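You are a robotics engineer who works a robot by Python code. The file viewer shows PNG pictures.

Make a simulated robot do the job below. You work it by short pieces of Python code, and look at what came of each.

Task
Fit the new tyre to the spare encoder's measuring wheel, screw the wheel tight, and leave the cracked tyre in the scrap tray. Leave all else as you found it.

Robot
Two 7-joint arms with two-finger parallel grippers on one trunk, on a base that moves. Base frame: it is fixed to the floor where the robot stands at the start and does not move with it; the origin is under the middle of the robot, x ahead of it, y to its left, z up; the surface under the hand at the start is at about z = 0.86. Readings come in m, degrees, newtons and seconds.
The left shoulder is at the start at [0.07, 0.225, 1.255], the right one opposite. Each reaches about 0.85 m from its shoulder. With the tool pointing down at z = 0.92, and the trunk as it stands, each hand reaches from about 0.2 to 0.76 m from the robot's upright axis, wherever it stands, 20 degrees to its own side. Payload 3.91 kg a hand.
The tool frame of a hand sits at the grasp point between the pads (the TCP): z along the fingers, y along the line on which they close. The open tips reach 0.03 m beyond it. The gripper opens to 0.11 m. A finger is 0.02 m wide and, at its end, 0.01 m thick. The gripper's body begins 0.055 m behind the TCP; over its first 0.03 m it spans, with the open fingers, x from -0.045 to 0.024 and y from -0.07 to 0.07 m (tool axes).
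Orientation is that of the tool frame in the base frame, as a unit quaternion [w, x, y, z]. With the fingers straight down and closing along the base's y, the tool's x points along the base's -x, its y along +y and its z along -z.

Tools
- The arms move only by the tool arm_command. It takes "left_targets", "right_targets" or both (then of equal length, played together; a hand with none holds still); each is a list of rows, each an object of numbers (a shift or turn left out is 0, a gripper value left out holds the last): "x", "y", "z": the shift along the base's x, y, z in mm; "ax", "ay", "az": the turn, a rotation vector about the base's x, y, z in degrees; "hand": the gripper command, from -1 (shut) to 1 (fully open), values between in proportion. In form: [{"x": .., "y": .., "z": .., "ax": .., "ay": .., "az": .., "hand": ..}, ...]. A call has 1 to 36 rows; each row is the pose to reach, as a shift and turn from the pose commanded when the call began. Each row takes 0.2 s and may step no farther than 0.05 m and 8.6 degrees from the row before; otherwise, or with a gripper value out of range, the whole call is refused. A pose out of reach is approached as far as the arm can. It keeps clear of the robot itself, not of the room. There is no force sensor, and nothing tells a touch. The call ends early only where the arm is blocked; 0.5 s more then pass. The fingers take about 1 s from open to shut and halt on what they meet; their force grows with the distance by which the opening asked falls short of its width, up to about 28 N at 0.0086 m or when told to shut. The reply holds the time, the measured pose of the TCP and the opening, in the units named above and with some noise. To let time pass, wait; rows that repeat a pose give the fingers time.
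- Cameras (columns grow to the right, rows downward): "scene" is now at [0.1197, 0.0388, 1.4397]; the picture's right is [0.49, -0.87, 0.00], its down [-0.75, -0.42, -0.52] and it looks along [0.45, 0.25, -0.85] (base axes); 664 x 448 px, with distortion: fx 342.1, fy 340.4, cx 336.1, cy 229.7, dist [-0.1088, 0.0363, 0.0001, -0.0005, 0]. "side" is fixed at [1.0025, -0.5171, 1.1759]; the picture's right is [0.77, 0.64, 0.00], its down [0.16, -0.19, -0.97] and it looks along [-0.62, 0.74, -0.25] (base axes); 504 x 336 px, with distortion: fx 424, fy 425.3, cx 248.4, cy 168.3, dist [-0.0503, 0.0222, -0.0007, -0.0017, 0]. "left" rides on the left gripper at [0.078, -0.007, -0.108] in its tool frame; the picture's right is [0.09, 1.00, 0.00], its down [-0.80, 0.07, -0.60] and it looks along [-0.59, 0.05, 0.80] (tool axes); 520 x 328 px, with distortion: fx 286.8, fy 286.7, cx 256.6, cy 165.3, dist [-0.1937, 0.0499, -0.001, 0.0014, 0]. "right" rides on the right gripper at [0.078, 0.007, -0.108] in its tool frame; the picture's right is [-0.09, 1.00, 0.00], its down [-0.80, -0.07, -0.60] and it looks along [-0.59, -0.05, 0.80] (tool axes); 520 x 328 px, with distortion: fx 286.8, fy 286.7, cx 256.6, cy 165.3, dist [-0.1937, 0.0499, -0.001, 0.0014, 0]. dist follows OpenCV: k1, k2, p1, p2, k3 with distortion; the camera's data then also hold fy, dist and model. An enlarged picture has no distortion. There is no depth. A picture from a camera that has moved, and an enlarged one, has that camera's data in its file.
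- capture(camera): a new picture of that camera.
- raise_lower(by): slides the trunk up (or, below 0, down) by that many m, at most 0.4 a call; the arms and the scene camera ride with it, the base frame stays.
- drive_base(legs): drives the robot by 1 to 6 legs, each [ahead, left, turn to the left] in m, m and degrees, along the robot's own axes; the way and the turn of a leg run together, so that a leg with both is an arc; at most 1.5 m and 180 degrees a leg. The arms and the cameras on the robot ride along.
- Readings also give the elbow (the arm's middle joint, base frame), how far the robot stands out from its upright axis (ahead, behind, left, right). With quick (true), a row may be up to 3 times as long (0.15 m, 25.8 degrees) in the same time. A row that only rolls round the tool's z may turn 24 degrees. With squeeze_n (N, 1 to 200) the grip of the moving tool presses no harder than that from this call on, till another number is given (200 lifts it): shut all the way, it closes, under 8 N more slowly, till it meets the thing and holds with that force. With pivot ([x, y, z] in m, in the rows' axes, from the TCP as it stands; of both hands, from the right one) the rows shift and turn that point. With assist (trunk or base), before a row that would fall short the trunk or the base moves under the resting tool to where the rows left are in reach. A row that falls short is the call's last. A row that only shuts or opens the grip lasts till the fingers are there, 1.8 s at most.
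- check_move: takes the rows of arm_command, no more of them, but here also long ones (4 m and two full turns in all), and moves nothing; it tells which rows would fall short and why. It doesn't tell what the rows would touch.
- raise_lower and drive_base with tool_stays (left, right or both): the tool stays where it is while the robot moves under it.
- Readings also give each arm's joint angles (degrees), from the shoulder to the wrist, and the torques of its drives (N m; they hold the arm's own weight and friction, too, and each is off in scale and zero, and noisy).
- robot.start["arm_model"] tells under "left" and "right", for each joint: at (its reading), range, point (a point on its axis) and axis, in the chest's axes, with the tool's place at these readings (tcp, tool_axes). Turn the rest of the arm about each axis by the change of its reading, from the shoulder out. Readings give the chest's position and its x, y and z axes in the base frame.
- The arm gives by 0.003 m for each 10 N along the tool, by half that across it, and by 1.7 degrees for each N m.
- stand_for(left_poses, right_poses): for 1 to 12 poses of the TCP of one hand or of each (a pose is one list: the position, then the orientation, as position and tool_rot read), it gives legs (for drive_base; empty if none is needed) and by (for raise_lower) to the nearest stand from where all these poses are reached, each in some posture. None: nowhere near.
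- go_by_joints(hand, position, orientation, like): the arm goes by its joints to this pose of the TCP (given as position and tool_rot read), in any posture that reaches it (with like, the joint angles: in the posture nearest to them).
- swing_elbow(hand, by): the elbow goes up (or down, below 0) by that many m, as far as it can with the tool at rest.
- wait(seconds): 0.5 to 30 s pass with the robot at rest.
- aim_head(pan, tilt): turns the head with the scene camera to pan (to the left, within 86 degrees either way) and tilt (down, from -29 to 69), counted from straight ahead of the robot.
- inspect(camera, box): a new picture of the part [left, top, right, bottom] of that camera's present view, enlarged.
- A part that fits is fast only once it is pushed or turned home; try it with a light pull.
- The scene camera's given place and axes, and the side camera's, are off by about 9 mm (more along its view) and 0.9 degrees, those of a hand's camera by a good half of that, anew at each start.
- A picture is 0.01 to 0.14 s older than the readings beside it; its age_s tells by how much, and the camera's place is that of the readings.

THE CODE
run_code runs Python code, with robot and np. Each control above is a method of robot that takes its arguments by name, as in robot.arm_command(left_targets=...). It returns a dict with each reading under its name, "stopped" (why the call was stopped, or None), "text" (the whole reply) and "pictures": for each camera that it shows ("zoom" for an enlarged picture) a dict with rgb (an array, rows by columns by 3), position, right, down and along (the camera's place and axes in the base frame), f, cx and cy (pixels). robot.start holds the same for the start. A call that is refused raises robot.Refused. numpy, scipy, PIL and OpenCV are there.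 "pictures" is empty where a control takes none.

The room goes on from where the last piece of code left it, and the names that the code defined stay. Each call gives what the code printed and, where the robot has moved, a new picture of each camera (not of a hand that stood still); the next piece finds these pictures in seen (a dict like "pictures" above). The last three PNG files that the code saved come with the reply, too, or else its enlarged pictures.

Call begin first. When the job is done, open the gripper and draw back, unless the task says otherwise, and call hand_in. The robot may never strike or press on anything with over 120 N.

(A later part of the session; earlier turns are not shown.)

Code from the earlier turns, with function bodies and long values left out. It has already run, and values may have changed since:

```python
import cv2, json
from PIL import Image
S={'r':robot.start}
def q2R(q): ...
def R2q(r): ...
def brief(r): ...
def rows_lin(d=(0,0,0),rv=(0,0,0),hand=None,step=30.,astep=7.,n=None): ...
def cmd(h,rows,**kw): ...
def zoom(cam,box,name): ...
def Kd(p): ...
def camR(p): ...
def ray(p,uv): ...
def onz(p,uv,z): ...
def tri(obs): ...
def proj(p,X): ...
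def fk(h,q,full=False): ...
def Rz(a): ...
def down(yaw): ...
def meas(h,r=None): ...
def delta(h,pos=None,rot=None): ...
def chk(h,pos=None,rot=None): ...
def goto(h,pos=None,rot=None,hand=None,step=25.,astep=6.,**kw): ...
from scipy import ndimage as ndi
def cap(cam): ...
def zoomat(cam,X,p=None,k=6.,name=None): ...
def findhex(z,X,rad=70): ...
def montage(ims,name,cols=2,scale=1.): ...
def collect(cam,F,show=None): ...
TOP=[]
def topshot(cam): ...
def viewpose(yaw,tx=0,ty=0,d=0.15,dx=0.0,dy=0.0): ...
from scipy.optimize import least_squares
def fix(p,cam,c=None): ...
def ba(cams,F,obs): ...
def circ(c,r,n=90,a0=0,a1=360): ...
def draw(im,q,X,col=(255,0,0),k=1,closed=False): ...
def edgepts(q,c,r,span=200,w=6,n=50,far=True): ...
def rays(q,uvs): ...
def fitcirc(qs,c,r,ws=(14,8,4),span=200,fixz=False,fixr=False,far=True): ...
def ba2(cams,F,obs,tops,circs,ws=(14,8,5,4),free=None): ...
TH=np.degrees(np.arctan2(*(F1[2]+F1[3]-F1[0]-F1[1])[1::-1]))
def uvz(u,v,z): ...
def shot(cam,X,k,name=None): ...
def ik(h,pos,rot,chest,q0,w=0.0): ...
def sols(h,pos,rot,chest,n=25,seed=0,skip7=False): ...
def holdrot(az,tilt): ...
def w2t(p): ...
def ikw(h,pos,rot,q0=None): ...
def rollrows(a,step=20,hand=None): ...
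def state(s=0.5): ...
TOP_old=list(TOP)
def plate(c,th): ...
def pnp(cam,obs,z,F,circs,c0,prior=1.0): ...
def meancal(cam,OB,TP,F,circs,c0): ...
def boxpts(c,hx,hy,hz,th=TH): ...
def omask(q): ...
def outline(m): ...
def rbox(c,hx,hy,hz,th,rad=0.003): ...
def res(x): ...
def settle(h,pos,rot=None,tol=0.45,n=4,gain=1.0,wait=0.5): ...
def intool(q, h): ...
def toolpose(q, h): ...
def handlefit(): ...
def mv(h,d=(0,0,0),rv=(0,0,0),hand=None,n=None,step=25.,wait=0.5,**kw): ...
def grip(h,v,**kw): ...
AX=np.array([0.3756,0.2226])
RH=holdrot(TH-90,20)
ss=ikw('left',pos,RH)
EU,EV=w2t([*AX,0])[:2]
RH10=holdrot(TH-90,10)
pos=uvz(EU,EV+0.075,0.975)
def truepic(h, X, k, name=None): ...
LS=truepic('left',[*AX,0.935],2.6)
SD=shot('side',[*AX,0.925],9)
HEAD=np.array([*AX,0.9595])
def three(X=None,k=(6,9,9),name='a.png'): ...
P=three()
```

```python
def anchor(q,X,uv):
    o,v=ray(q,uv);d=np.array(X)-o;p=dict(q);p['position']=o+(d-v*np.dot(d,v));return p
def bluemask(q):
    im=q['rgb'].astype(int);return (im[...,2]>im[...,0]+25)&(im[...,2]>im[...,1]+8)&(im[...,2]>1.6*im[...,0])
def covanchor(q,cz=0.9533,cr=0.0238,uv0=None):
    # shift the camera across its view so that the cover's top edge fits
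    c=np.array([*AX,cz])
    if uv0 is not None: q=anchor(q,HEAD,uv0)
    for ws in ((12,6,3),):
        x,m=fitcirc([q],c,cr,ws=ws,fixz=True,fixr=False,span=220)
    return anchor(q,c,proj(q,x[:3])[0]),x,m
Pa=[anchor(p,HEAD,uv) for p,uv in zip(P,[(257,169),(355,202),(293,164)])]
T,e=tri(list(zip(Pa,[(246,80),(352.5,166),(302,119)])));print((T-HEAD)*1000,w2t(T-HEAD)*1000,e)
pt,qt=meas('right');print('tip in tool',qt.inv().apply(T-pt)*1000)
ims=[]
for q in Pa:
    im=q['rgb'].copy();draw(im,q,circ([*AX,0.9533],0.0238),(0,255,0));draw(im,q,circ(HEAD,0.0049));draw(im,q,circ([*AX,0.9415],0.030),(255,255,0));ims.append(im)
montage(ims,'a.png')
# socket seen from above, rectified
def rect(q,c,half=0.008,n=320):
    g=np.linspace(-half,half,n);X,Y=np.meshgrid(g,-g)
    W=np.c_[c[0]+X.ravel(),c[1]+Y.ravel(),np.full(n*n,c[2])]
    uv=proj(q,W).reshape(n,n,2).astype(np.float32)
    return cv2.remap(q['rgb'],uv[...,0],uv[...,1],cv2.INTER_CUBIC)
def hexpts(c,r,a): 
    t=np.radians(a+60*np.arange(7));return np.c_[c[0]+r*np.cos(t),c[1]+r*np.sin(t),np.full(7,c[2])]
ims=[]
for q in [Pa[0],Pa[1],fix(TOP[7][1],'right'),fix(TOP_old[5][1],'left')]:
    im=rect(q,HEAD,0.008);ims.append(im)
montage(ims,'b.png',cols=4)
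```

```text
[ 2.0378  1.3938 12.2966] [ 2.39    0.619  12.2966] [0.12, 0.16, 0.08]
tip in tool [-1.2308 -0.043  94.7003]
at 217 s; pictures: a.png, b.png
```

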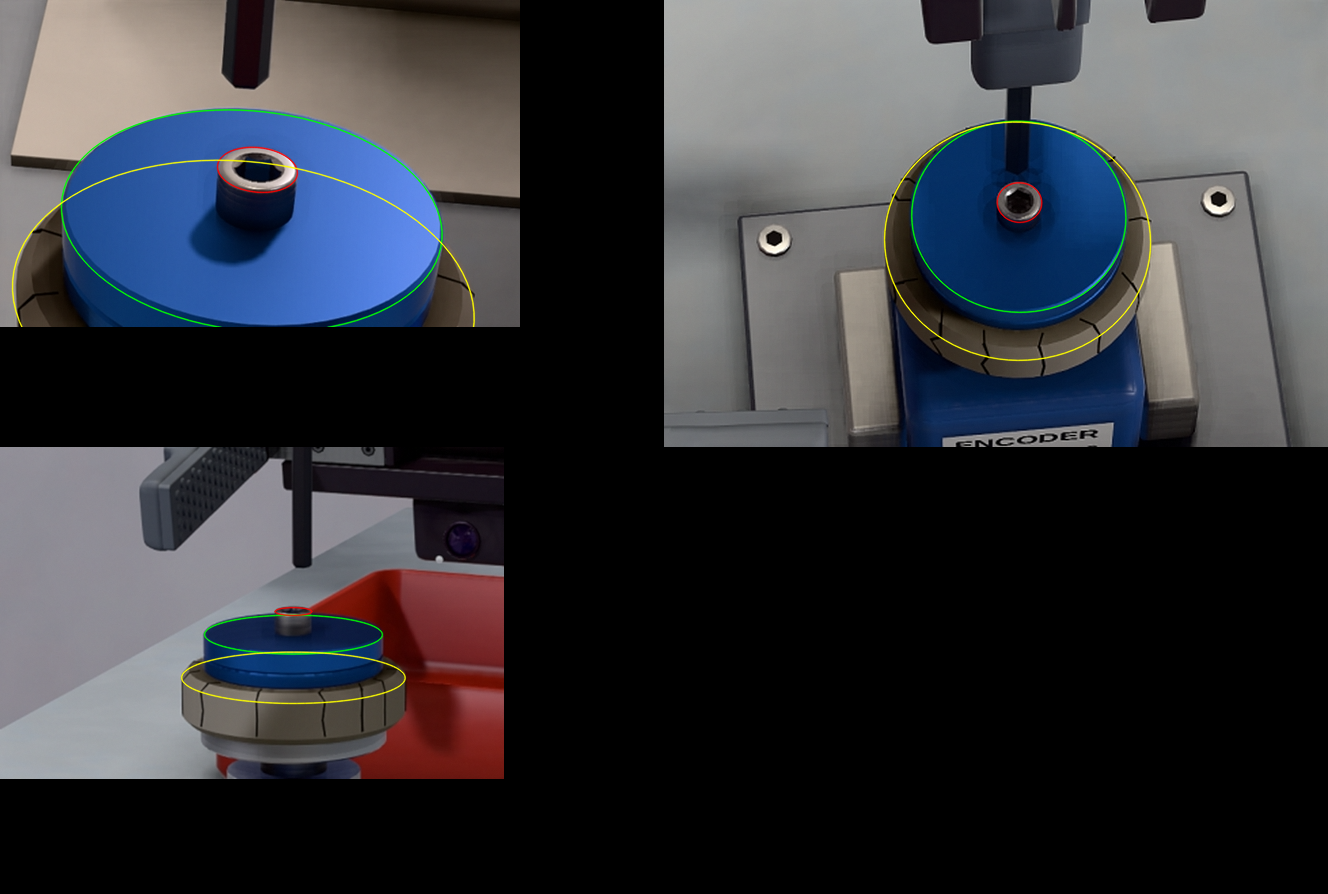

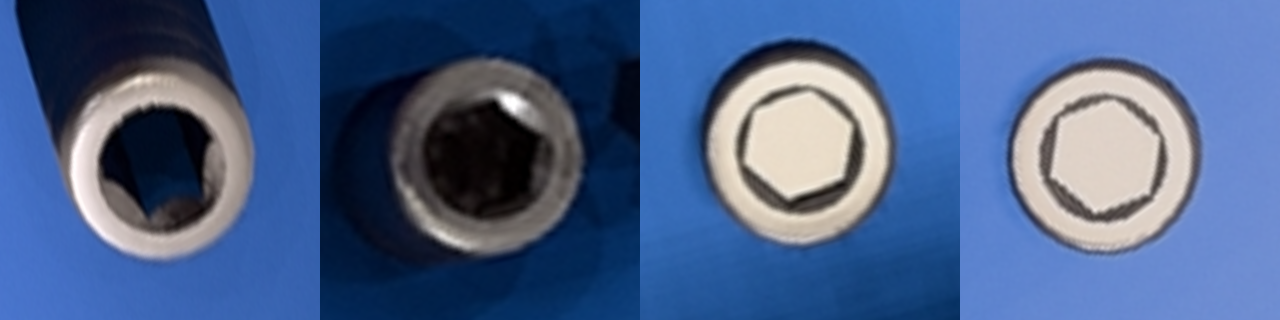

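```python
ANC={}
for cam,p,pa in zip(('left','scene','side'),P,Pa): ANC[cam]=pa['position']-p['position']
print(ANC)
def anch(q,cam,cz=0.9533,upd=True):
    q=dict(q);q['position']=q['position']+ANC[cam]
    if cam=='side': return q
    c=np.array([*AX,cz])
    x,m=fitcirc([q],c,0.0238,ws=(16,8,4),fixz=True,fixr=False,span=230)
    if abs(x[3]-0.0238)>0.0006 or m>0.3: print('anchor doubtful',cam,x,m)
    return anchor(q,c,proj(q,x[:3])[0])
def profile(q,z,half=0.009,n=181,c=None):
    c=np.array([*AX,z]) if c is None else c
    d=c-q['position'];l=np.array([-d[1],d[0],0]);l/=np.linalg.norm(l)
    s=np.linspace(-half,half,n);uv=proj(q,c+s[:,None]*l)
    H,W=q['rgb'].shape[:2]
    if uv.min()<0 or uv[:,1].max()>H-1 or uv[:,0].max()>W-1: return None
    g=np.sqrt(q['rgb'].astype(float).max(2))
    return s,ndi.map_coordinates(g,[uv[:,1],uv[:,0]],order=1),l
def shaftoff(q,zs):
    out=[]
    for z in zs:
        pr=profile(q,z)
        if pr is None: continue
        s,g,l=pr;d=ndi.gaussian_filter1d(g,1.5,order=1);best=None
        for w in range(44,64):
            sc=np.minimum(-d[:-w],d[w:])+0.25*(-d[:-w]+d[w:]);i=sc.argmax()
            if best is None or sc[i]>best[0]: best=(sc[i],(s[i]+s[i+w])/2,w*0.1)
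        out.append((z,)+best)
    return np.array(out),l
def tipz(q,xy,z0=0.9605,z1=0.99):
    zs=np.arange(z0,z1,0.0001);uv=proj(q,np.c_[np.full(len(zs),xy[0]),np.full(len(zs),xy[1]),zs])
    g=ndi.map_coordinates(np.sqrt(q['rgb'].astype(float).max(2)),[uv[:,1],uv[:,0]],order=1)
    d=ndi.gaussian_filter1d(g,2,order=1);return zs[d.argmin()]+0.0004
def keymeas(ztip,name='a.png',cz=0.9533,quiet=False):
    P=three(HEAD+[0,0,0.008],k=(5,9,9),name=None)
    Q=[anch(p,c,cz) for p,c in zip(P,('left','scene','side'))]
    A=[];b=[]
    for q,w in zip(Q,(1,0.7,0.5)):
        o,l=shaftoff(q,ztip+np.arange(0.004,0.0141,0.001))
        off=np.median(o[:,2]);A.append(l[:2]*w);b.append(off*w)
        if not quiet: print('  lateral %.2f +-%.2f width %.1f'%(off*1000,np.std(o[:,2])*1000,np.median(o[:,3])))
    xy=np.linalg.lstsq(np.array(A),np.array(b),rcond=None)[0]
    zt=tipz(Q[2],AX+xy,max(ztip-0.004,0.9612),ztip+0.005)
    if name:
        ims=[]
        for q in Q:
            im=q['rgb'].copy();draw(im,q,circ([*AX,cz],0.0238,40,0,360),(0,255,0));draw(im,q,np.array([[*(AX+xy),zt],[*(AX+xy),zt+0.02]]),(255,255,0))
            u,v=proj(q,HEAD+[0,0,0.004])[0];h=0.016*q['f']/np.linalg.norm(HEAD-q['position'])
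            M=np.array([[400/(2*h),0,200-u*400/(2*h)],[0,400/(2*h),200-v*400/(2*h)]]);ims.append(cv2.warpAffine(im,M,(400,400),flags=cv2.INTER_CUBIC))
        montage(ims,name,cols=3)
    return np.r_[xy,zt-HEAD[2]]*1000,Q
e,Q=keymeas(0.972,None);print(e)
REC=[(meas('right'),e)]
for i in range(4):
    cmd('right',rollrows(-60));state(1.0)
    e,Q=keymeas(0.972);REC.append((meas('right'),e));pt,qt=meas('right')
    print(e,'tip in tool',qt.inv().apply(HEAD+e/1000-pt)*1000,S['r']['right_joint angles'])
```

```text
{'left': array([-0.0001,  0.0002, -0.0004]), 'scene': array([-0.0074,  0.0034, -0.0034]), 'side': array([-0.0072, -0.0075, -0.0054])}
  lateral 2.90 +-0.04 width 5.3
  lateral 1.00 +-0.04 width 4.8
  lateral -2.30 +-0.02 width 5.0
[ 2.4756  1.4107 12.3   ]
  lateral 2.10 +-0.03 width 5.3
  lateral 1.60 +-0.05 width 5.0
  lateral -1.70 +-0.00 width 5.0
[ 1.4832  1.81   13.9   ] tip in tool [-0.3552 -0.4134 94.9012] [99.5, 19.3, -111.7, 102.4, -69.9, 4.8, -38.3]
  lateral 2.30 +-0.02 width 5.3
  lateral 2.30 +-0.04 width 4.9
  lateral -2.20 +-0.07 width 5.0
[ 1.4683  2.5305 13.9   ] tip in tool [ 1.0637 -0.8089 94.6988] [98.8, 19.3, -111.0, 102.4, -70.7, 4.0, 21.6]
  lateral 2.95 +-0.02 width 5.3
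  lateral 1.40 +-0.07 width 4.8
  lateral -2.40 +-0.03 width 5.0
[ 2.3856  1.7883 13.6   ] tip in tool [-0.7587 -1.576  95.6914] [97.0, 19.6, -109.7, 101.7, -71.9, 2.9, 80.8]
  lateral 2.75 +-0.04 width 5.2
  lateral 0.75 +-0.08 width 4.9
  lateral -2.00 +-0.00 width 5.0
[ 2.3928  1.1306 13.2   ] tip in tool [-1.3075 -1.0348 95.6929] [97.6, 19.6, -109.8, 101.9, -71.8, 3.6, 140.9]
at 225 s; pictures: scene, right, side, a.png
```

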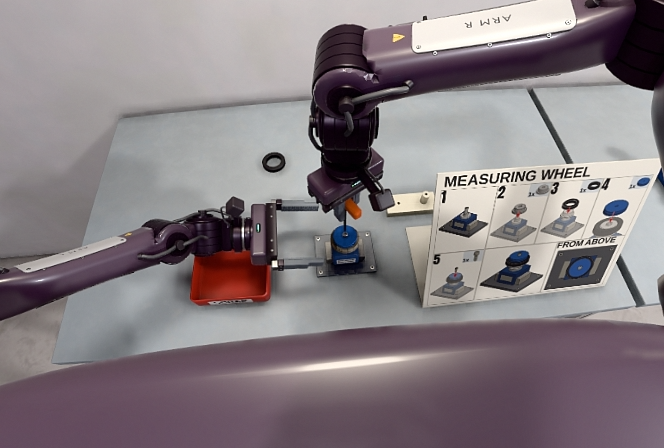

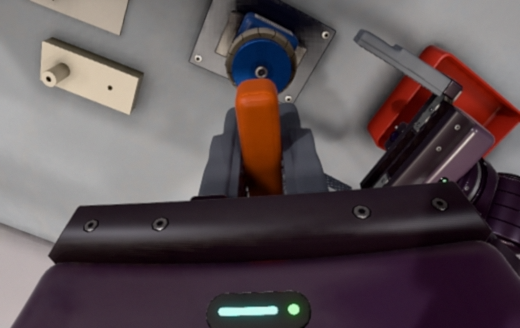

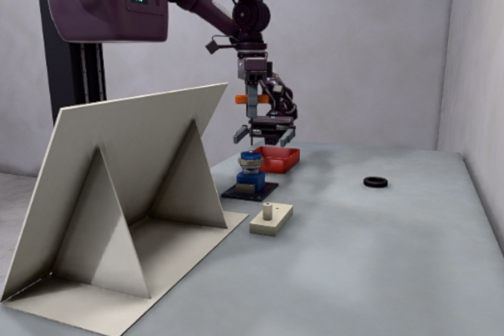

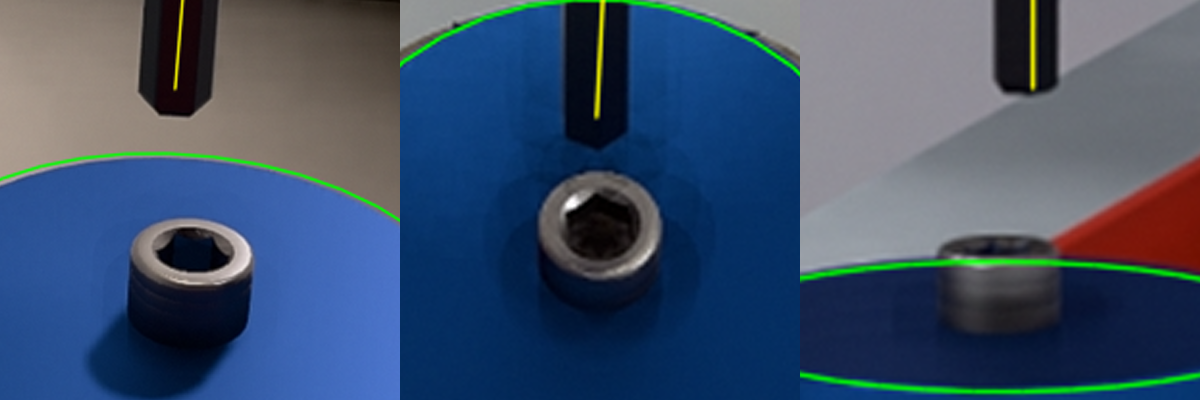

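```python
ims=[]
for q in Q:
    im=cv2.resize(q['rgb'],None,fx=2,fy=2,interpolation=cv2.INTER_CUBIC);draw(im,q,circ([*AX,0.9533],0.0238),(0,255,0),k=2);draw(im,q,circ(HEAD,0.0049),k=2)
    for u in edgepts(q,[*AX,0.9533],0.0238,230,4): cv2.circle(im,(int(u[0]*2+.5),int(u[1]*2+.5)),2,(255,255,0),-1)
    ims.append(im)
for im,n in zip(ims,'abc'): Image.fromarray(im).save(n+'.png')
```

```text
at 225 s; pictures: a.png, b.png, c.png
```

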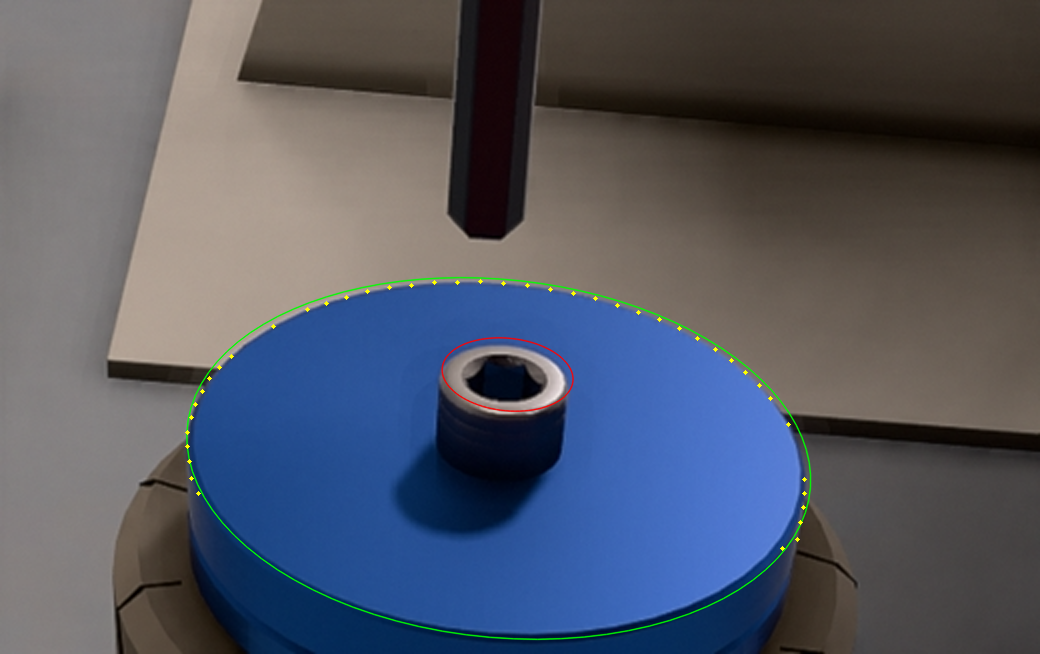

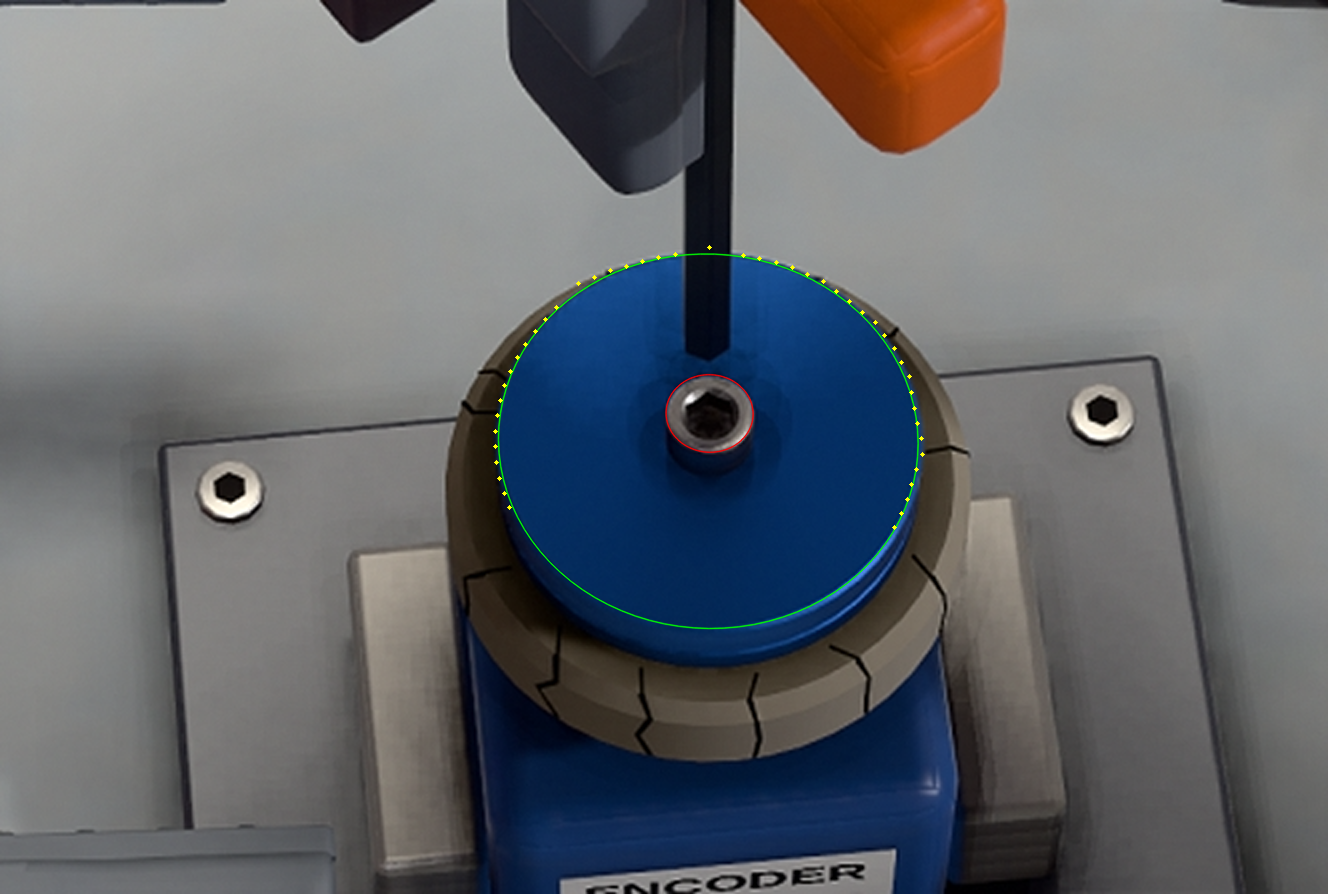

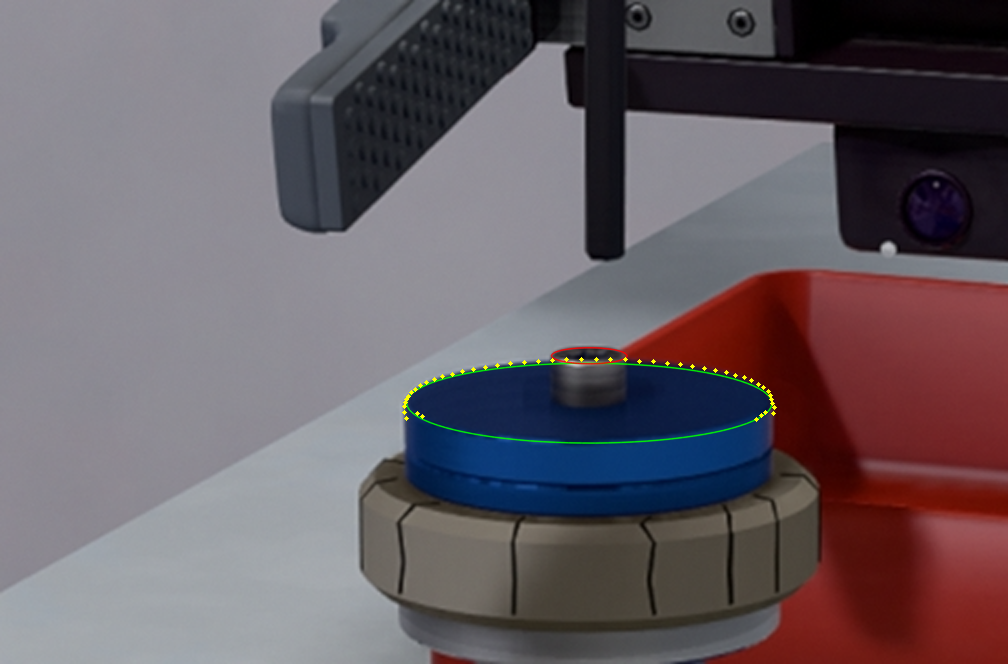

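```python
def blueness(q):
    im=q['rgb'].astype(float);return (im[...,2]-im[...,0])/(im[...,2]+im[...,0]+12)
def lastblue(q,B,P0,P1,n=241,th=0.25):
    t=np.linspace(0,1,n);uv=proj(q,P0+t[:,None]*(P1-P0));g=ndi.map_coordinates(B,[uv[:,1],uv[:,0]],order=1,cval=0)
    g=ndi.gaussian_filter1d(g,1.0);i=np.argmax((g[:-1]>=th)&(g[1:]<th))
    if g[0]<th or i==0: return None
    return t[i]+(g[i]-th)/(g[i]-g[i+1])/(n-1)
def anch(q,cam,cz=0.9533,cr=0.024):
    q=dict(q);q['position']=q['position']+ANC[cam]
    if cam=='side': return q
    B=blueness(q);c=np.array([*AX,cz-0.0004])
    for it in range(3):
        d=c-q['position'];az=np.arctan2(d[1],d[0]);A=[];b=[]
        for a in np.radians([-85,-75,-65,-55,-45,-35,-25,25,35,45,55,65,75,85]):
            n=np.array([np.cos(az+a),np.sin(az+a),0]);t=lastblue(q,B,c+n*(cr-0.005),c+n*(cr+0.005))
            if t is not None: A.append([n[0],n[1],1]);b.append((t-0.5)*0.01)
        A=np.array(A);b=np.array(b)
        s=least_squares(lambda x:np.r_[(A@x-b)*1000,x[2]*300],np.zeros(3),loss='soft_l1',f_scale=0.1,x_scale=1e-3)
        q=anchor(q,c,proj(q,c+[s.x[0],s.x[1],0])[0])
    if np.median(abs(s.fun))>0.2 or len(b)<8: print('anchor doubtful',cam,len(b),s.fun.round(2))
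    return q
e,Q=keymeas(0.9727);print(e,w2t(e))
```

```text
lateral 2.80 +-0.04 width 5.2
  lateral 0.95 +-0.09 width 4.9
  lateral -2.00 +-0.00 width 5.0
[ 2.3656  1.3095 13.2   ] [ 2.6697  0.4284 13.2   ]
at 225 s; pictures: a.png
```

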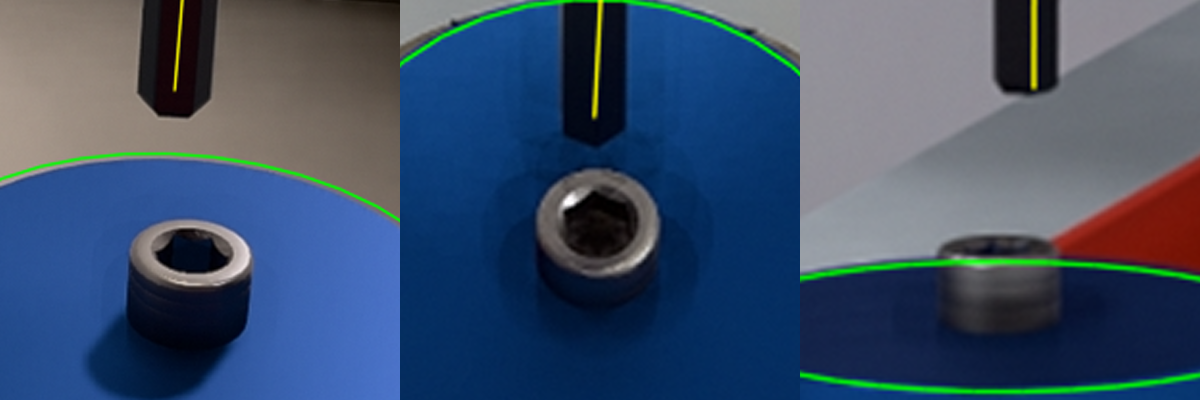

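```python
RH=holdrot(TH-90,15)
pos=np.array([*AX,0.937])
print(chk('left',pos,RH))
goto('left',uvz(EU,EV+0.06,0.955),RH,hand=0.65,step=10);state(0.5)
goto('left',pos,RH,step=8);state(1.0);brief(S['r'])
q=truepic('left',[*AX,0.945],2.0);qa=anch(q,'left');print((qa['position']-q['position'])*1000)
Image.fromarray(q['rgb']).save('a.png');shot('side',[*AX,0.94],4,'b.png');shot('scene',[*AX,0.94],4,'c.png');
```

```text
every row is in reach
t 229.4 stopped None
left [0.3751, 0.2228, 0.9385] [0.348, 0.649, -0.457, 0.499] 0.091 [45.2, 33.3, -93.8, 77.3, -8.4, 34.4, -142.5]
right [0.3769, 0.2235, 1.0683] [-0.003, -0.426, 0.905, -0.001] 0.0154 [97.6, 19.6, -109.8, 101.9, -71.8, 3.6, 140.9]
[-0.2972  1.0998 -1.3118]
at 229 s; pictures: scene, left, side, a.png, b.png, c.png
```

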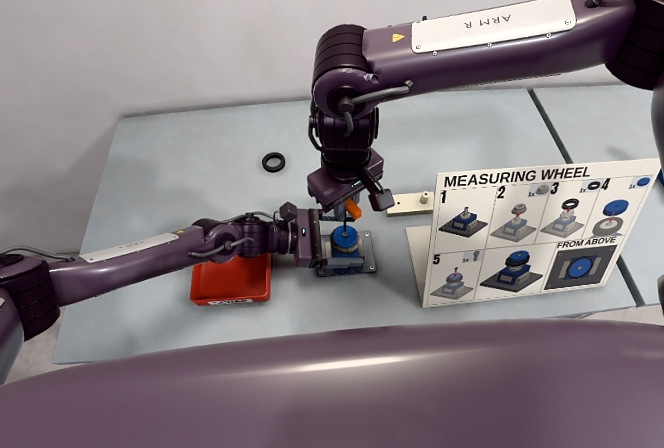

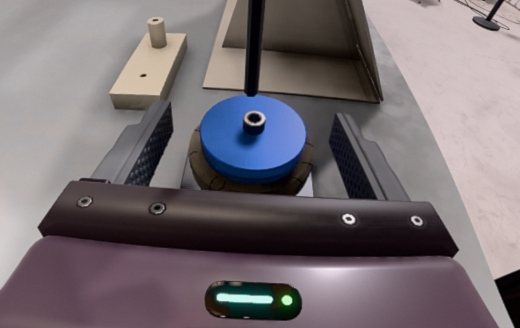

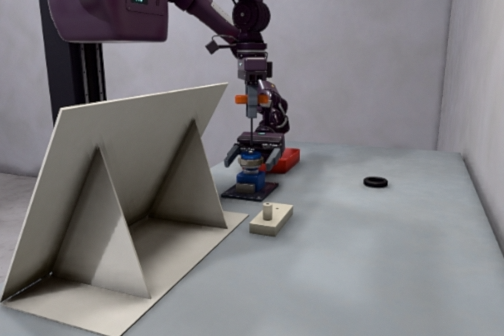

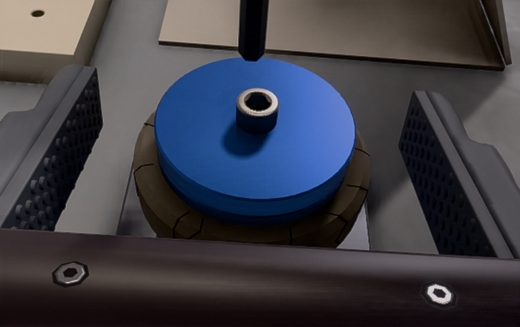

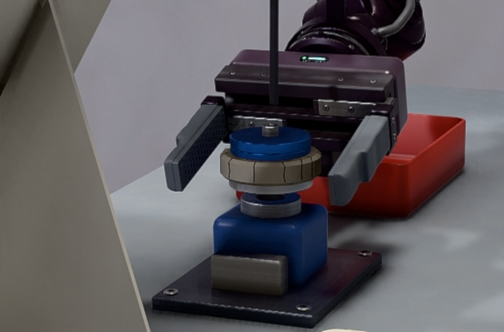

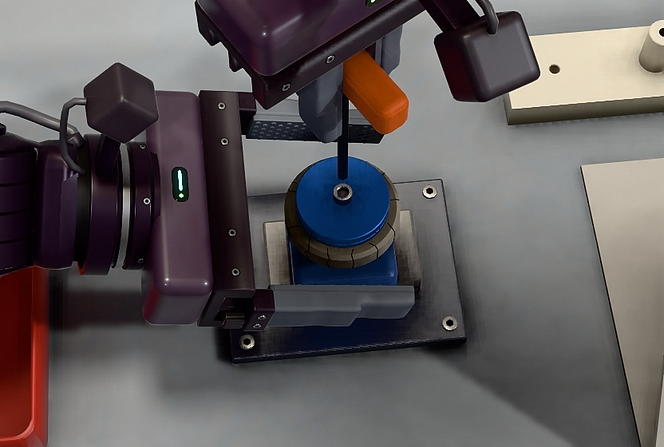

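```python
print(grip('left',0.25),grip('left',-1));print(S['r']['left_joint torques'])
def headoff(q,hz):
    c=np.array([*AX,hz-0.0004]);d=c-q['position'];l=np.array([-d[1],d[0],0]);l/=np.linalg.norm(l)
    B=blueness(q)
    a=lastblue(q,B,c+l*0.009,c,th=0.3);b=lastblue(q,B,c-l*0.009,c,th=0.3)
    if a is None or b is None: return None,None
    a=(1-a)*9;b=-(1-b)*9
    return (a+b)/2/1000,a-b
def keymeas(ztip,name='a.png',cz=0.9533,hz=0.9595,quiet=False):
    X=np.array([*AX,hz])
    P=three(X+[0,0,0.002],k=(3.4,9,9),name=None)
    Q=[anch(p,c,cz) for p,c in zip(P,('left','scene','side'))]
    A=[];b=[]
    for q,w,cam in zip(Q,(1,0.7,0.15),('left','scene','side')):
        o,l=shaftoff(q,ztip+np.arange(0.004,0.0101,0.001))
        off=np.median(o[:,2])
        ho,hw=headoff(q,hz) if cam!='side' else (-0.0003,10)
        if ho is None or abs(hw-9.8)>0.8: print('  head unclear',cam,ho,hw);ho=0
        if np.median(o[:,1])<0.03 or np.std(o[:,2])>0.0003: print('  shaft unclear',cam);w=0.01
        A.append(l[:2]*w);b.append((off-ho)*w)
        if not quiet: print('  %s key %.2f +-%.2f (w %.1f, s %.2f) head %.2f (w %.1f)'%(cam,off*1000,np.std(o[:,2])*1000,np.median(o[:,3]),np.median(o[:,1]),ho*1000,hw or 0))
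    xy=np.linalg.lstsq(np.array(A),np.array(b),rcond=None)[0]
    zt=tipz(Q[2],AX+xy,max(ztip-0.004,hz+0.0017),ztip+0.005)
    if name: crops(Q,X+[0,0,0.002],name)
    return np.r_[xy,zt-hz]*1000,Q
def crop(q,X,half=0.014,n=400):
    u,v=proj(q,X)[0];h=half*q['f']/np.linalg.norm(X-q['position']);k=n/(2*h)
    return cv2.warpAffine(q['rgb'],np.array([[k,0,n/2-u*k],[0,k,n/2-v*k]]),(n,n),flags=cv2.INTER_CUBIC)
def crops(Q,X,name,half=0.014): montage([crop(q,np.array(X),half) for q in Q],name,cols=3)
e,Q=keymeas(0.9727,None);print(e)
mv('right',(-e[0],-e[1],-(e[2]-6)),n=4,wait=1.0)
e,Q=keymeas(0.9655,None);print(e)
mv('right',(-e[0],-e[1],-(e[2]-3)),n=3,wait=1.0)
e,Q=keymeas(0.9625);print(e);brief(S['r']);print(S['r']['right_joint torques'])
```

```text
0.069 0.0586
[14.49, -0.08, 7.36, 5.2, 1.38, 0.89, 0.2]
  left key 2.65 +-0.02 (w 5.5, s 2.44) head 0.24 (w 9.6)
  scene key 0.90 +-0.06 (w 4.9, s 1.28) head 0.06 (w 9.8)
  shaft unclear side
  side key -1.90 +-1.86 (w 4.4, s 0.18) head -0.30 (w 10.0)
[ 2.1272  1.2802 12.2   ]
  left key -0.30 +-0.05 (w 5.4, s 2.37) head 0.21 (w 9.6)
  scene key -0.35 +-0.05 (w 5.0, s 0.99) head 0.05 (w 9.8)
  shaft unclear side
  side key -4.25 +-4.76 (w 5.1, s 0.34) head -0.30 (w 10.0)
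[-0.386  -0.4869  4.7   ]
  left key 0.10 +-0.06 (w 5.4, s 2.63) head 0.22 (w 9.6)
  scene key -0.80 +-0.03 (w 5.0, s 0.91) head 0.06 (w 9.9)
  shaft unclear side
  side key 0.70 +-3.28 (w 5.1, s 0.12) head -0.30 (w 10.0)
[ 0.1415 -0.8522  4.8   ]
t 236.9 stopped None
left [0.3756, 0.2242, 0.9387] [0.349, 0.649, -0.456, 0.499] 0.0586 [45.2, 33.2, -93.8, 77.2, -8.5, 34.6, -142.4]
right [0.3748, 0.2213, 1.06] [-0.003, -0.426, 0.905, -0.001] 0.0154 [96.7, 19.7, -110.3, 102.1, -71.2, 2.6, 140.9]
[15.54, 1.12, 8.05, -0.19, 0.0, -0.08, -0.01]
at 237 s; pictures: scene, right, left, side, a.png
```

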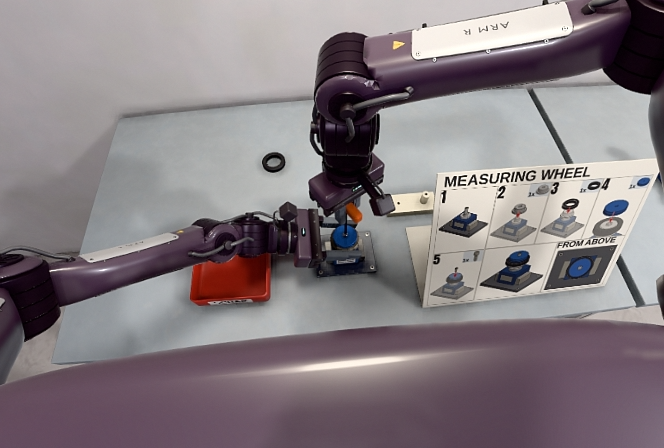

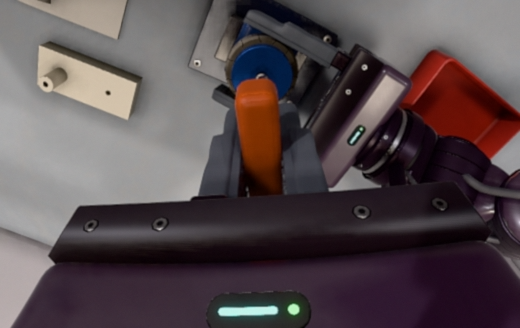

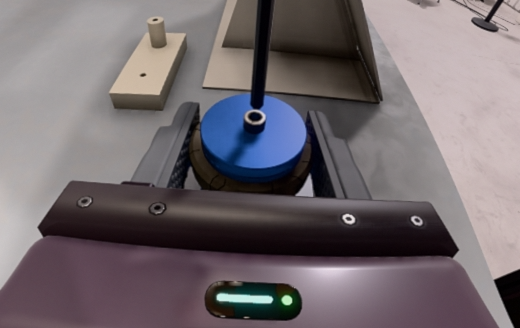

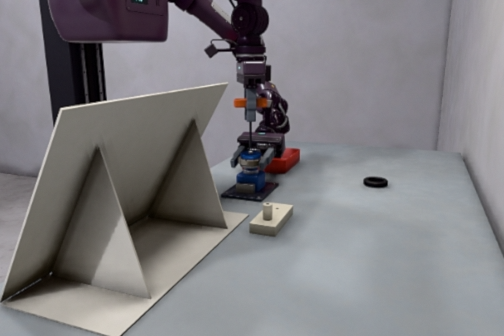

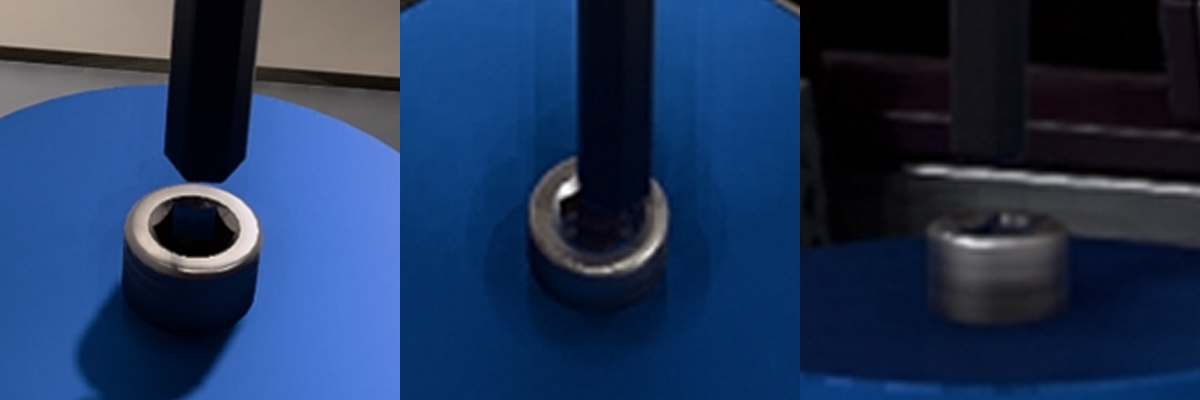

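```python
mv('right',(-e[0],-e[1],-2.5),n=3,wait=1.0)
e,Q=keymeas(0.9615);print(e);brief(S['r']);print(S['r']['right_joint torques'])
```

```text
left key 0.65 +-0.03 (w 5.5, s 2.55) head 0.22 (w 9.6)
  scene key 0.90 +-0.06 (w 5.0, s 0.90) head 0.06 (w 9.9)
  shaft unclear side
  side key -0.85 +-2.43 (w 5.8, s 0.14) head -0.30 (w 10.0)
[0.1761 0.8925 2.3   ]
t 238.8 stopped None
left [0.3756, 0.2242, 0.9387] [0.349, 0.649, -0.456, 0.499] 0.0586 [45.2, 33.2, -93.8, 77.2, -8.5, 34.6, -142.4]
right [0.3741, 0.2229, 1.0566] [-0.003, -0.426, 0.905, -0.001] 0.0154 [96.3, 19.3, -110.4, 101.5, -71.0, 2.4, 140.8]
[15.57, 1.58, 8.34, -0.32, -0.04, -0.06, -0.03]
at 239 s; pictures: scene, right, side, a.png
```

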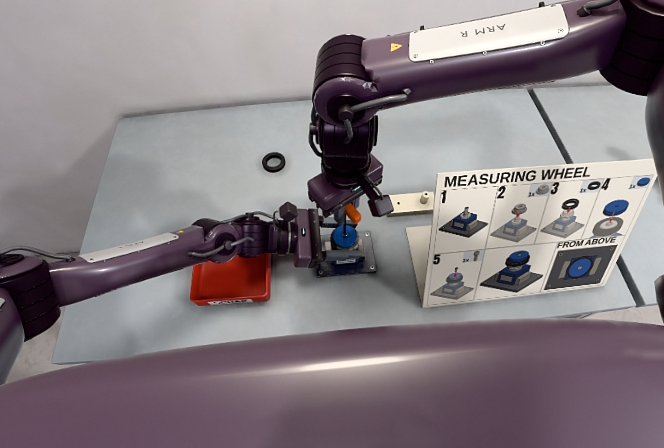

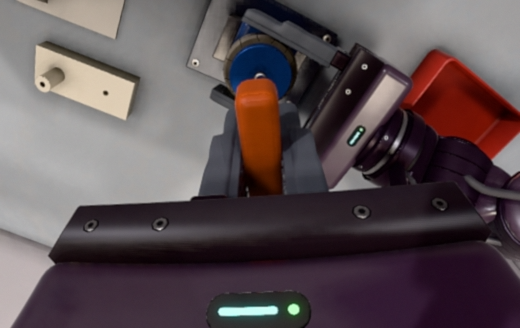

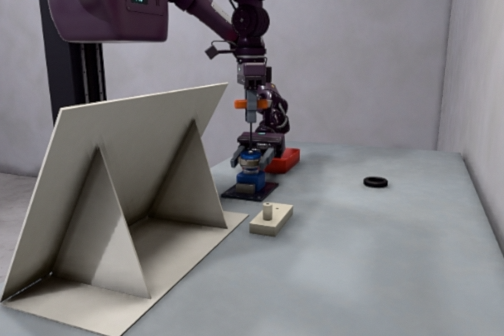

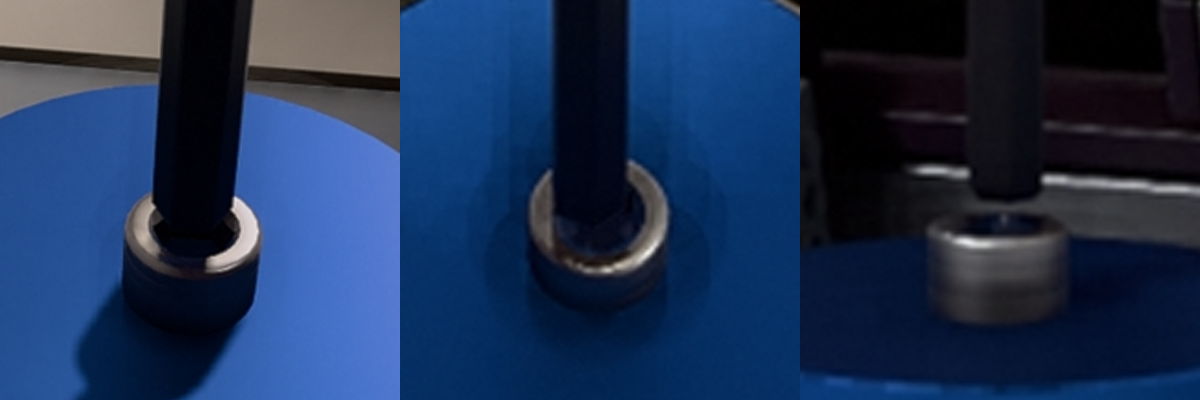

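```python
mv('right',(-e[0]*0.5,-e[1]*0.5,-1.2),n=3,wait=1.0)
e,Q=keymeas(0.9610,'a.png');print(e,S['r']['right_position'],S['r']['right_joint torques'])
if np.hypot(*e[:2])<0.8:
    mv('right',(-e[0]*0.5,-e[1]*0.5,-3.5),n=5,wait=1.0)
    e,Q=keymeas(0.9600,'b.png');print(e,S['r']['right_position'],S['r']['right_joint torques'])
```

```text
left key 0.15 +-0.03 (w 5.5, s 2.61) head 0.20 (w 9.6)
  scene key 0.50 +-0.04 (w 5.0, s 0.82) head 0.09 (w 9.9)
  shaft unclear side
  side key 0.10 +-3.63 (w 4.9, s 0.12) head -0.30 (w 10.0)
[-0.1706  0.386   5.8   ] [0.3744, 0.2235, 1.0563] [15.51, 1.34, 7.86, -0.29, -0.02, -0.07, -0.01]
  left key 0.15 +-0.03 (w 5.4, s 2.60) head 0.22 (w 9.6)
  scene key 0.25 +-0.02 (w 5.1, s 0.96) head 0.11 (w 10.0)
  shaft unclear side
  side key 0.35 +-2.77 (w 4.6, s 0.16) head -0.30 (w 10.0)
[-0.1131  0.1165  2.8   ] [0.3743, 0.2234, 1.0527] [14.9, 0.94, 7.91, 0.39, -0.1, 0.28, -0.01]
at 243 s; pictures: scene, right, side, a.png, b.png
```

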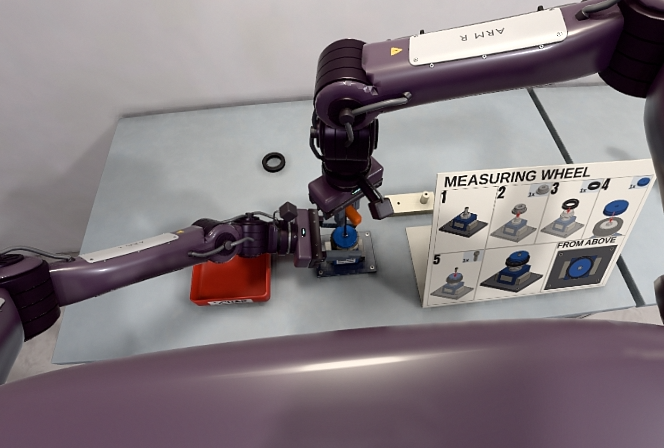

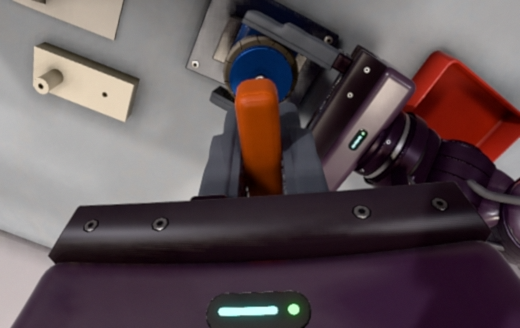

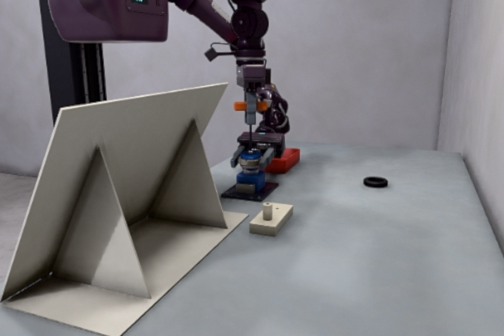

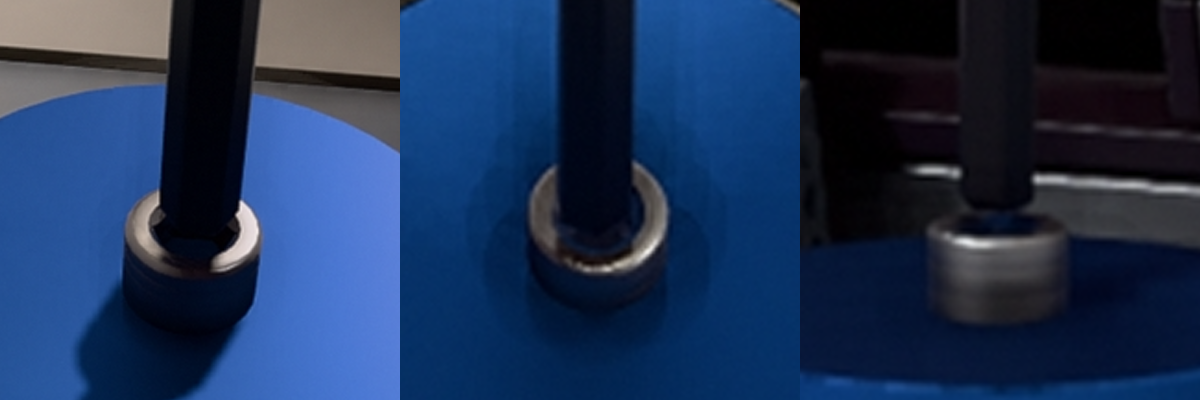

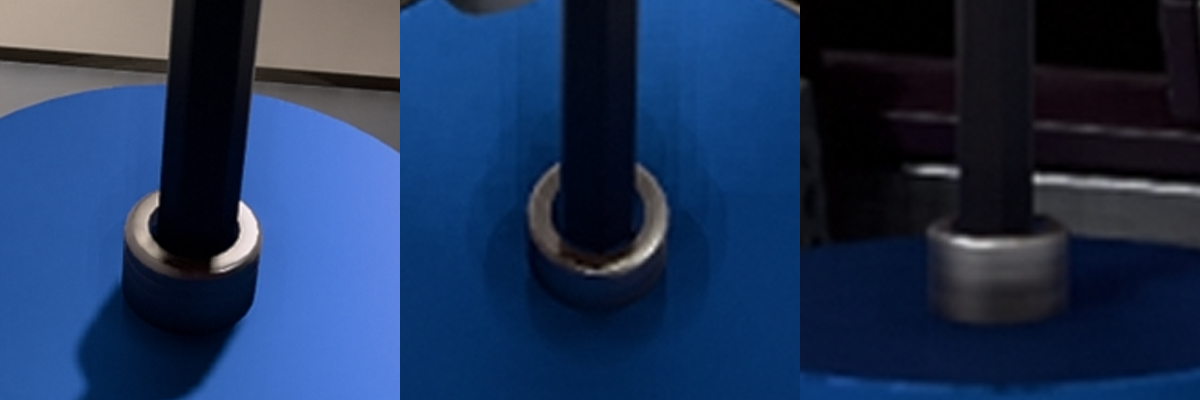

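```python
def jac(h,r=None,off=(0,0,0)):
    r=r or S['r'];p,Rt,pts,axs=fk(h,r[h+'_joint angles'],True);C=np.array(r['chest axes']).T
    p=p+Rt@np.array(off)
    return np.vstack([C@np.cross(axs,p-pts).T,C@axs.T])
def tau(h,n=1):
    return np.mean([state()[h+'_joint torques'] for i in range(n)],0)
def force(h,t0,off=(0,0,0),t=None):
    t=np.array(S['r'][h+'_joint torques']) if t is None else t
    J=jac(h,None,off)[:3];w=np.array([1,1,1,1,1.5,1.5,0.1])
    return -np.linalg.lstsq(J.T*w[:,None],(t-t0)*w,rcond=None)[0]
def handlez():
    q=shot('side',[*AX,1.07],6);q['position']=q['position']+ANC['side'];m=omask2(q)
    ys,xs=np.nonzero(m);o,v=ray(q,(xs.mean(),ys.mean()));t=np.dot(AX-o[:2],v[:2])/np.dot(v[:2],v[:2]);return (o+t*v)[2]
def omask2(q):
    h=cv2.cvtColor(q['rgb'],cv2.COLOR_RGB2HSV); return ndi.binary_opening((h[...,0]>3)&(h[...,0]<18)&(h[...,1]>150)&(h[...,2]>60),iterations=2)
T0R=np.array([15.54,1.35,8.08,-0.27,-0.02,-0.07,-0.02])
print(handlez(),force('right',T0R,(0,0,0.095)))
for i in range(3):
    mv('right',(0,0,-1.0),n=2,wait=0.7)
    print(S['r']['right_position'],round(handlez(),4),S['r']['right_joint torques'],force('right',T0R,(0,0,0.095)).round(1))
e,Q=keymeas(0.9600,'a.png')
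```

```text
1.0633928831587178 [1.4237 0.4074 0.0499]
[0.3745, 0.2224, 1.0508] 1.0625 [15.51, 1.12, 8.37, -0.07, -0.04, 0.04, -0.01] [ 0.6 -0.  -0.7]
[0.3748, 0.2227, 1.0504] 1.0621 [15.2, 1.5, 7.41, 0.15, 0.03, -0.19, -0.02] [-0.   0.2  1.4]
[0.3749, 0.2235, 1.051] 1.0621 [13.65, 0.53, 6.72, -0.52, 0.54, -0.22, -0.02] [-0.3 -1.7  6.9]
  left key 0.40 +-0.04 (w 5.5, s 2.46) head 0.21 (w 9.6)
  scene key 0.40 +-0.05 (w 4.9, s 0.89) head 0.12 (w 10.0)
  shaft unclear side
  side key -0.05 +-3.42 (w 5.9, s 0.14) head -0.30 (w 10.0)
at 247 s; pictures: scene, side, a.png
```

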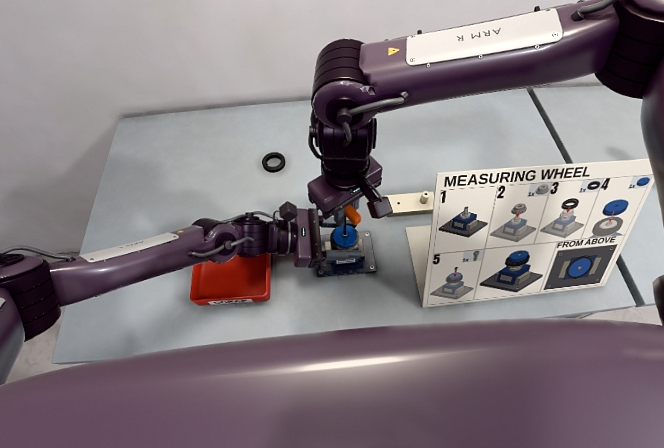

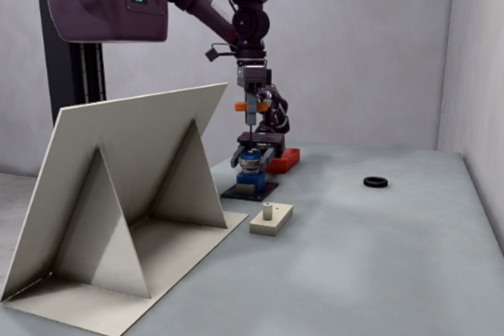

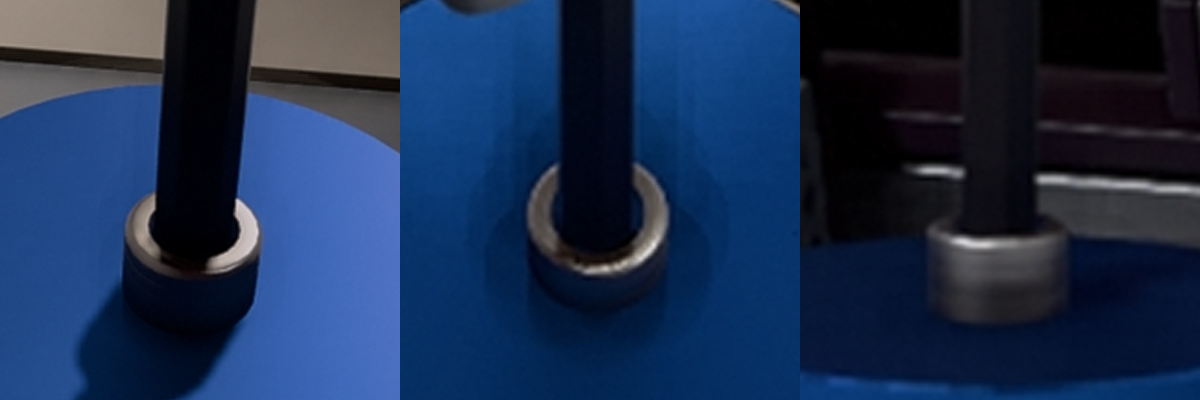

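```python
def yaw(h,r=None):
    x=meas(h,r)[1].apply([-1,0,0]);return np.degrees(np.arctan2(x[1],x[0]))
def rep(tag=''):
    r=S['r'];print(tag,'yaw %.1f'%yaw('right'),'j7',r['right_joint angles'][6],'tq7',r['right_joint torques'][6],'w',r['right_gripper_width'],r['left_gripper_width'],'z',r['right_position'][2],'F',force('right',T0R,(0,0,0.095)).round(1),'Ltq',r['left_joint torques'][3:])
mv('right',(0,0,-0.0),n=1);mv('right',(0,0,0.7),n=1);rep()
W0=truepic('left',[*AX,0.945],2.0);W0s=shot('scene',[*AX,0.945],8)
for i in range(6):
    mv('right',rv=(0,0,4),n=2);rep(i)
W1=truepic('left',[*AX,0.945],2.0);W1s=shot('scene',[*AX,0.945],8)
montage([W0['rgb'],W1['rgb'],W0s['rgb'],W1s['rgb']],'a.png')
```

```text
yaw 50.3 j7 140.3 tq7 -0.02 w 0.0154 0.0586 z 1.051 F [-0.2 -1.   6.8] Ltq [6.25, 1.06, 1.01, 0.2]
0 yaw 54.2 j7 137.0 tq7 -0.06 w 0.0154 0.0586 z 1.051 F [-0.4 -0.2  4.6] Ltq [5.56, 1.21, 1.16, 0.2]
1 yaw 58.0 j7 133.3 tq7 -0.05 w 0.0154 0.0586 z 1.051 F [-0.8 -0.3  4.5] Ltq [5.65, 1.33, 1.11, 0.2]
2 yaw 61.8 j7 129.5 tq7 -0.04 w 0.0154 0.0586 z 1.051 F [-0.4  0.3  1.8] Ltq [5.46, 1.43, 1.04, 0.16]
3 yaw 66.0 j7 125.4 tq7 -0.01 w 0.0154 0.0586 z 1.051 F [-0.2  0.2  2.6] Ltq [5.84, 1.25, 0.79, 0.21]
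4 yaw 70.2 j7 121.4 tq7 -0.01 w 0.0154 0.0586 z 1.051 F [-0.1 -1.3  2.5] Ltq [5.34, 1.43, 1.05, 0.19]
5 yaw 74.3 j7 118.2 tq7 0.0 w 0.0154 0.0586 z 1.051 F [-0.2 -1.1  2.4] Ltq [5.51, 1.24, 0.64, 0.23]
at 255 s; pictures: scene, right, side, a.png
```

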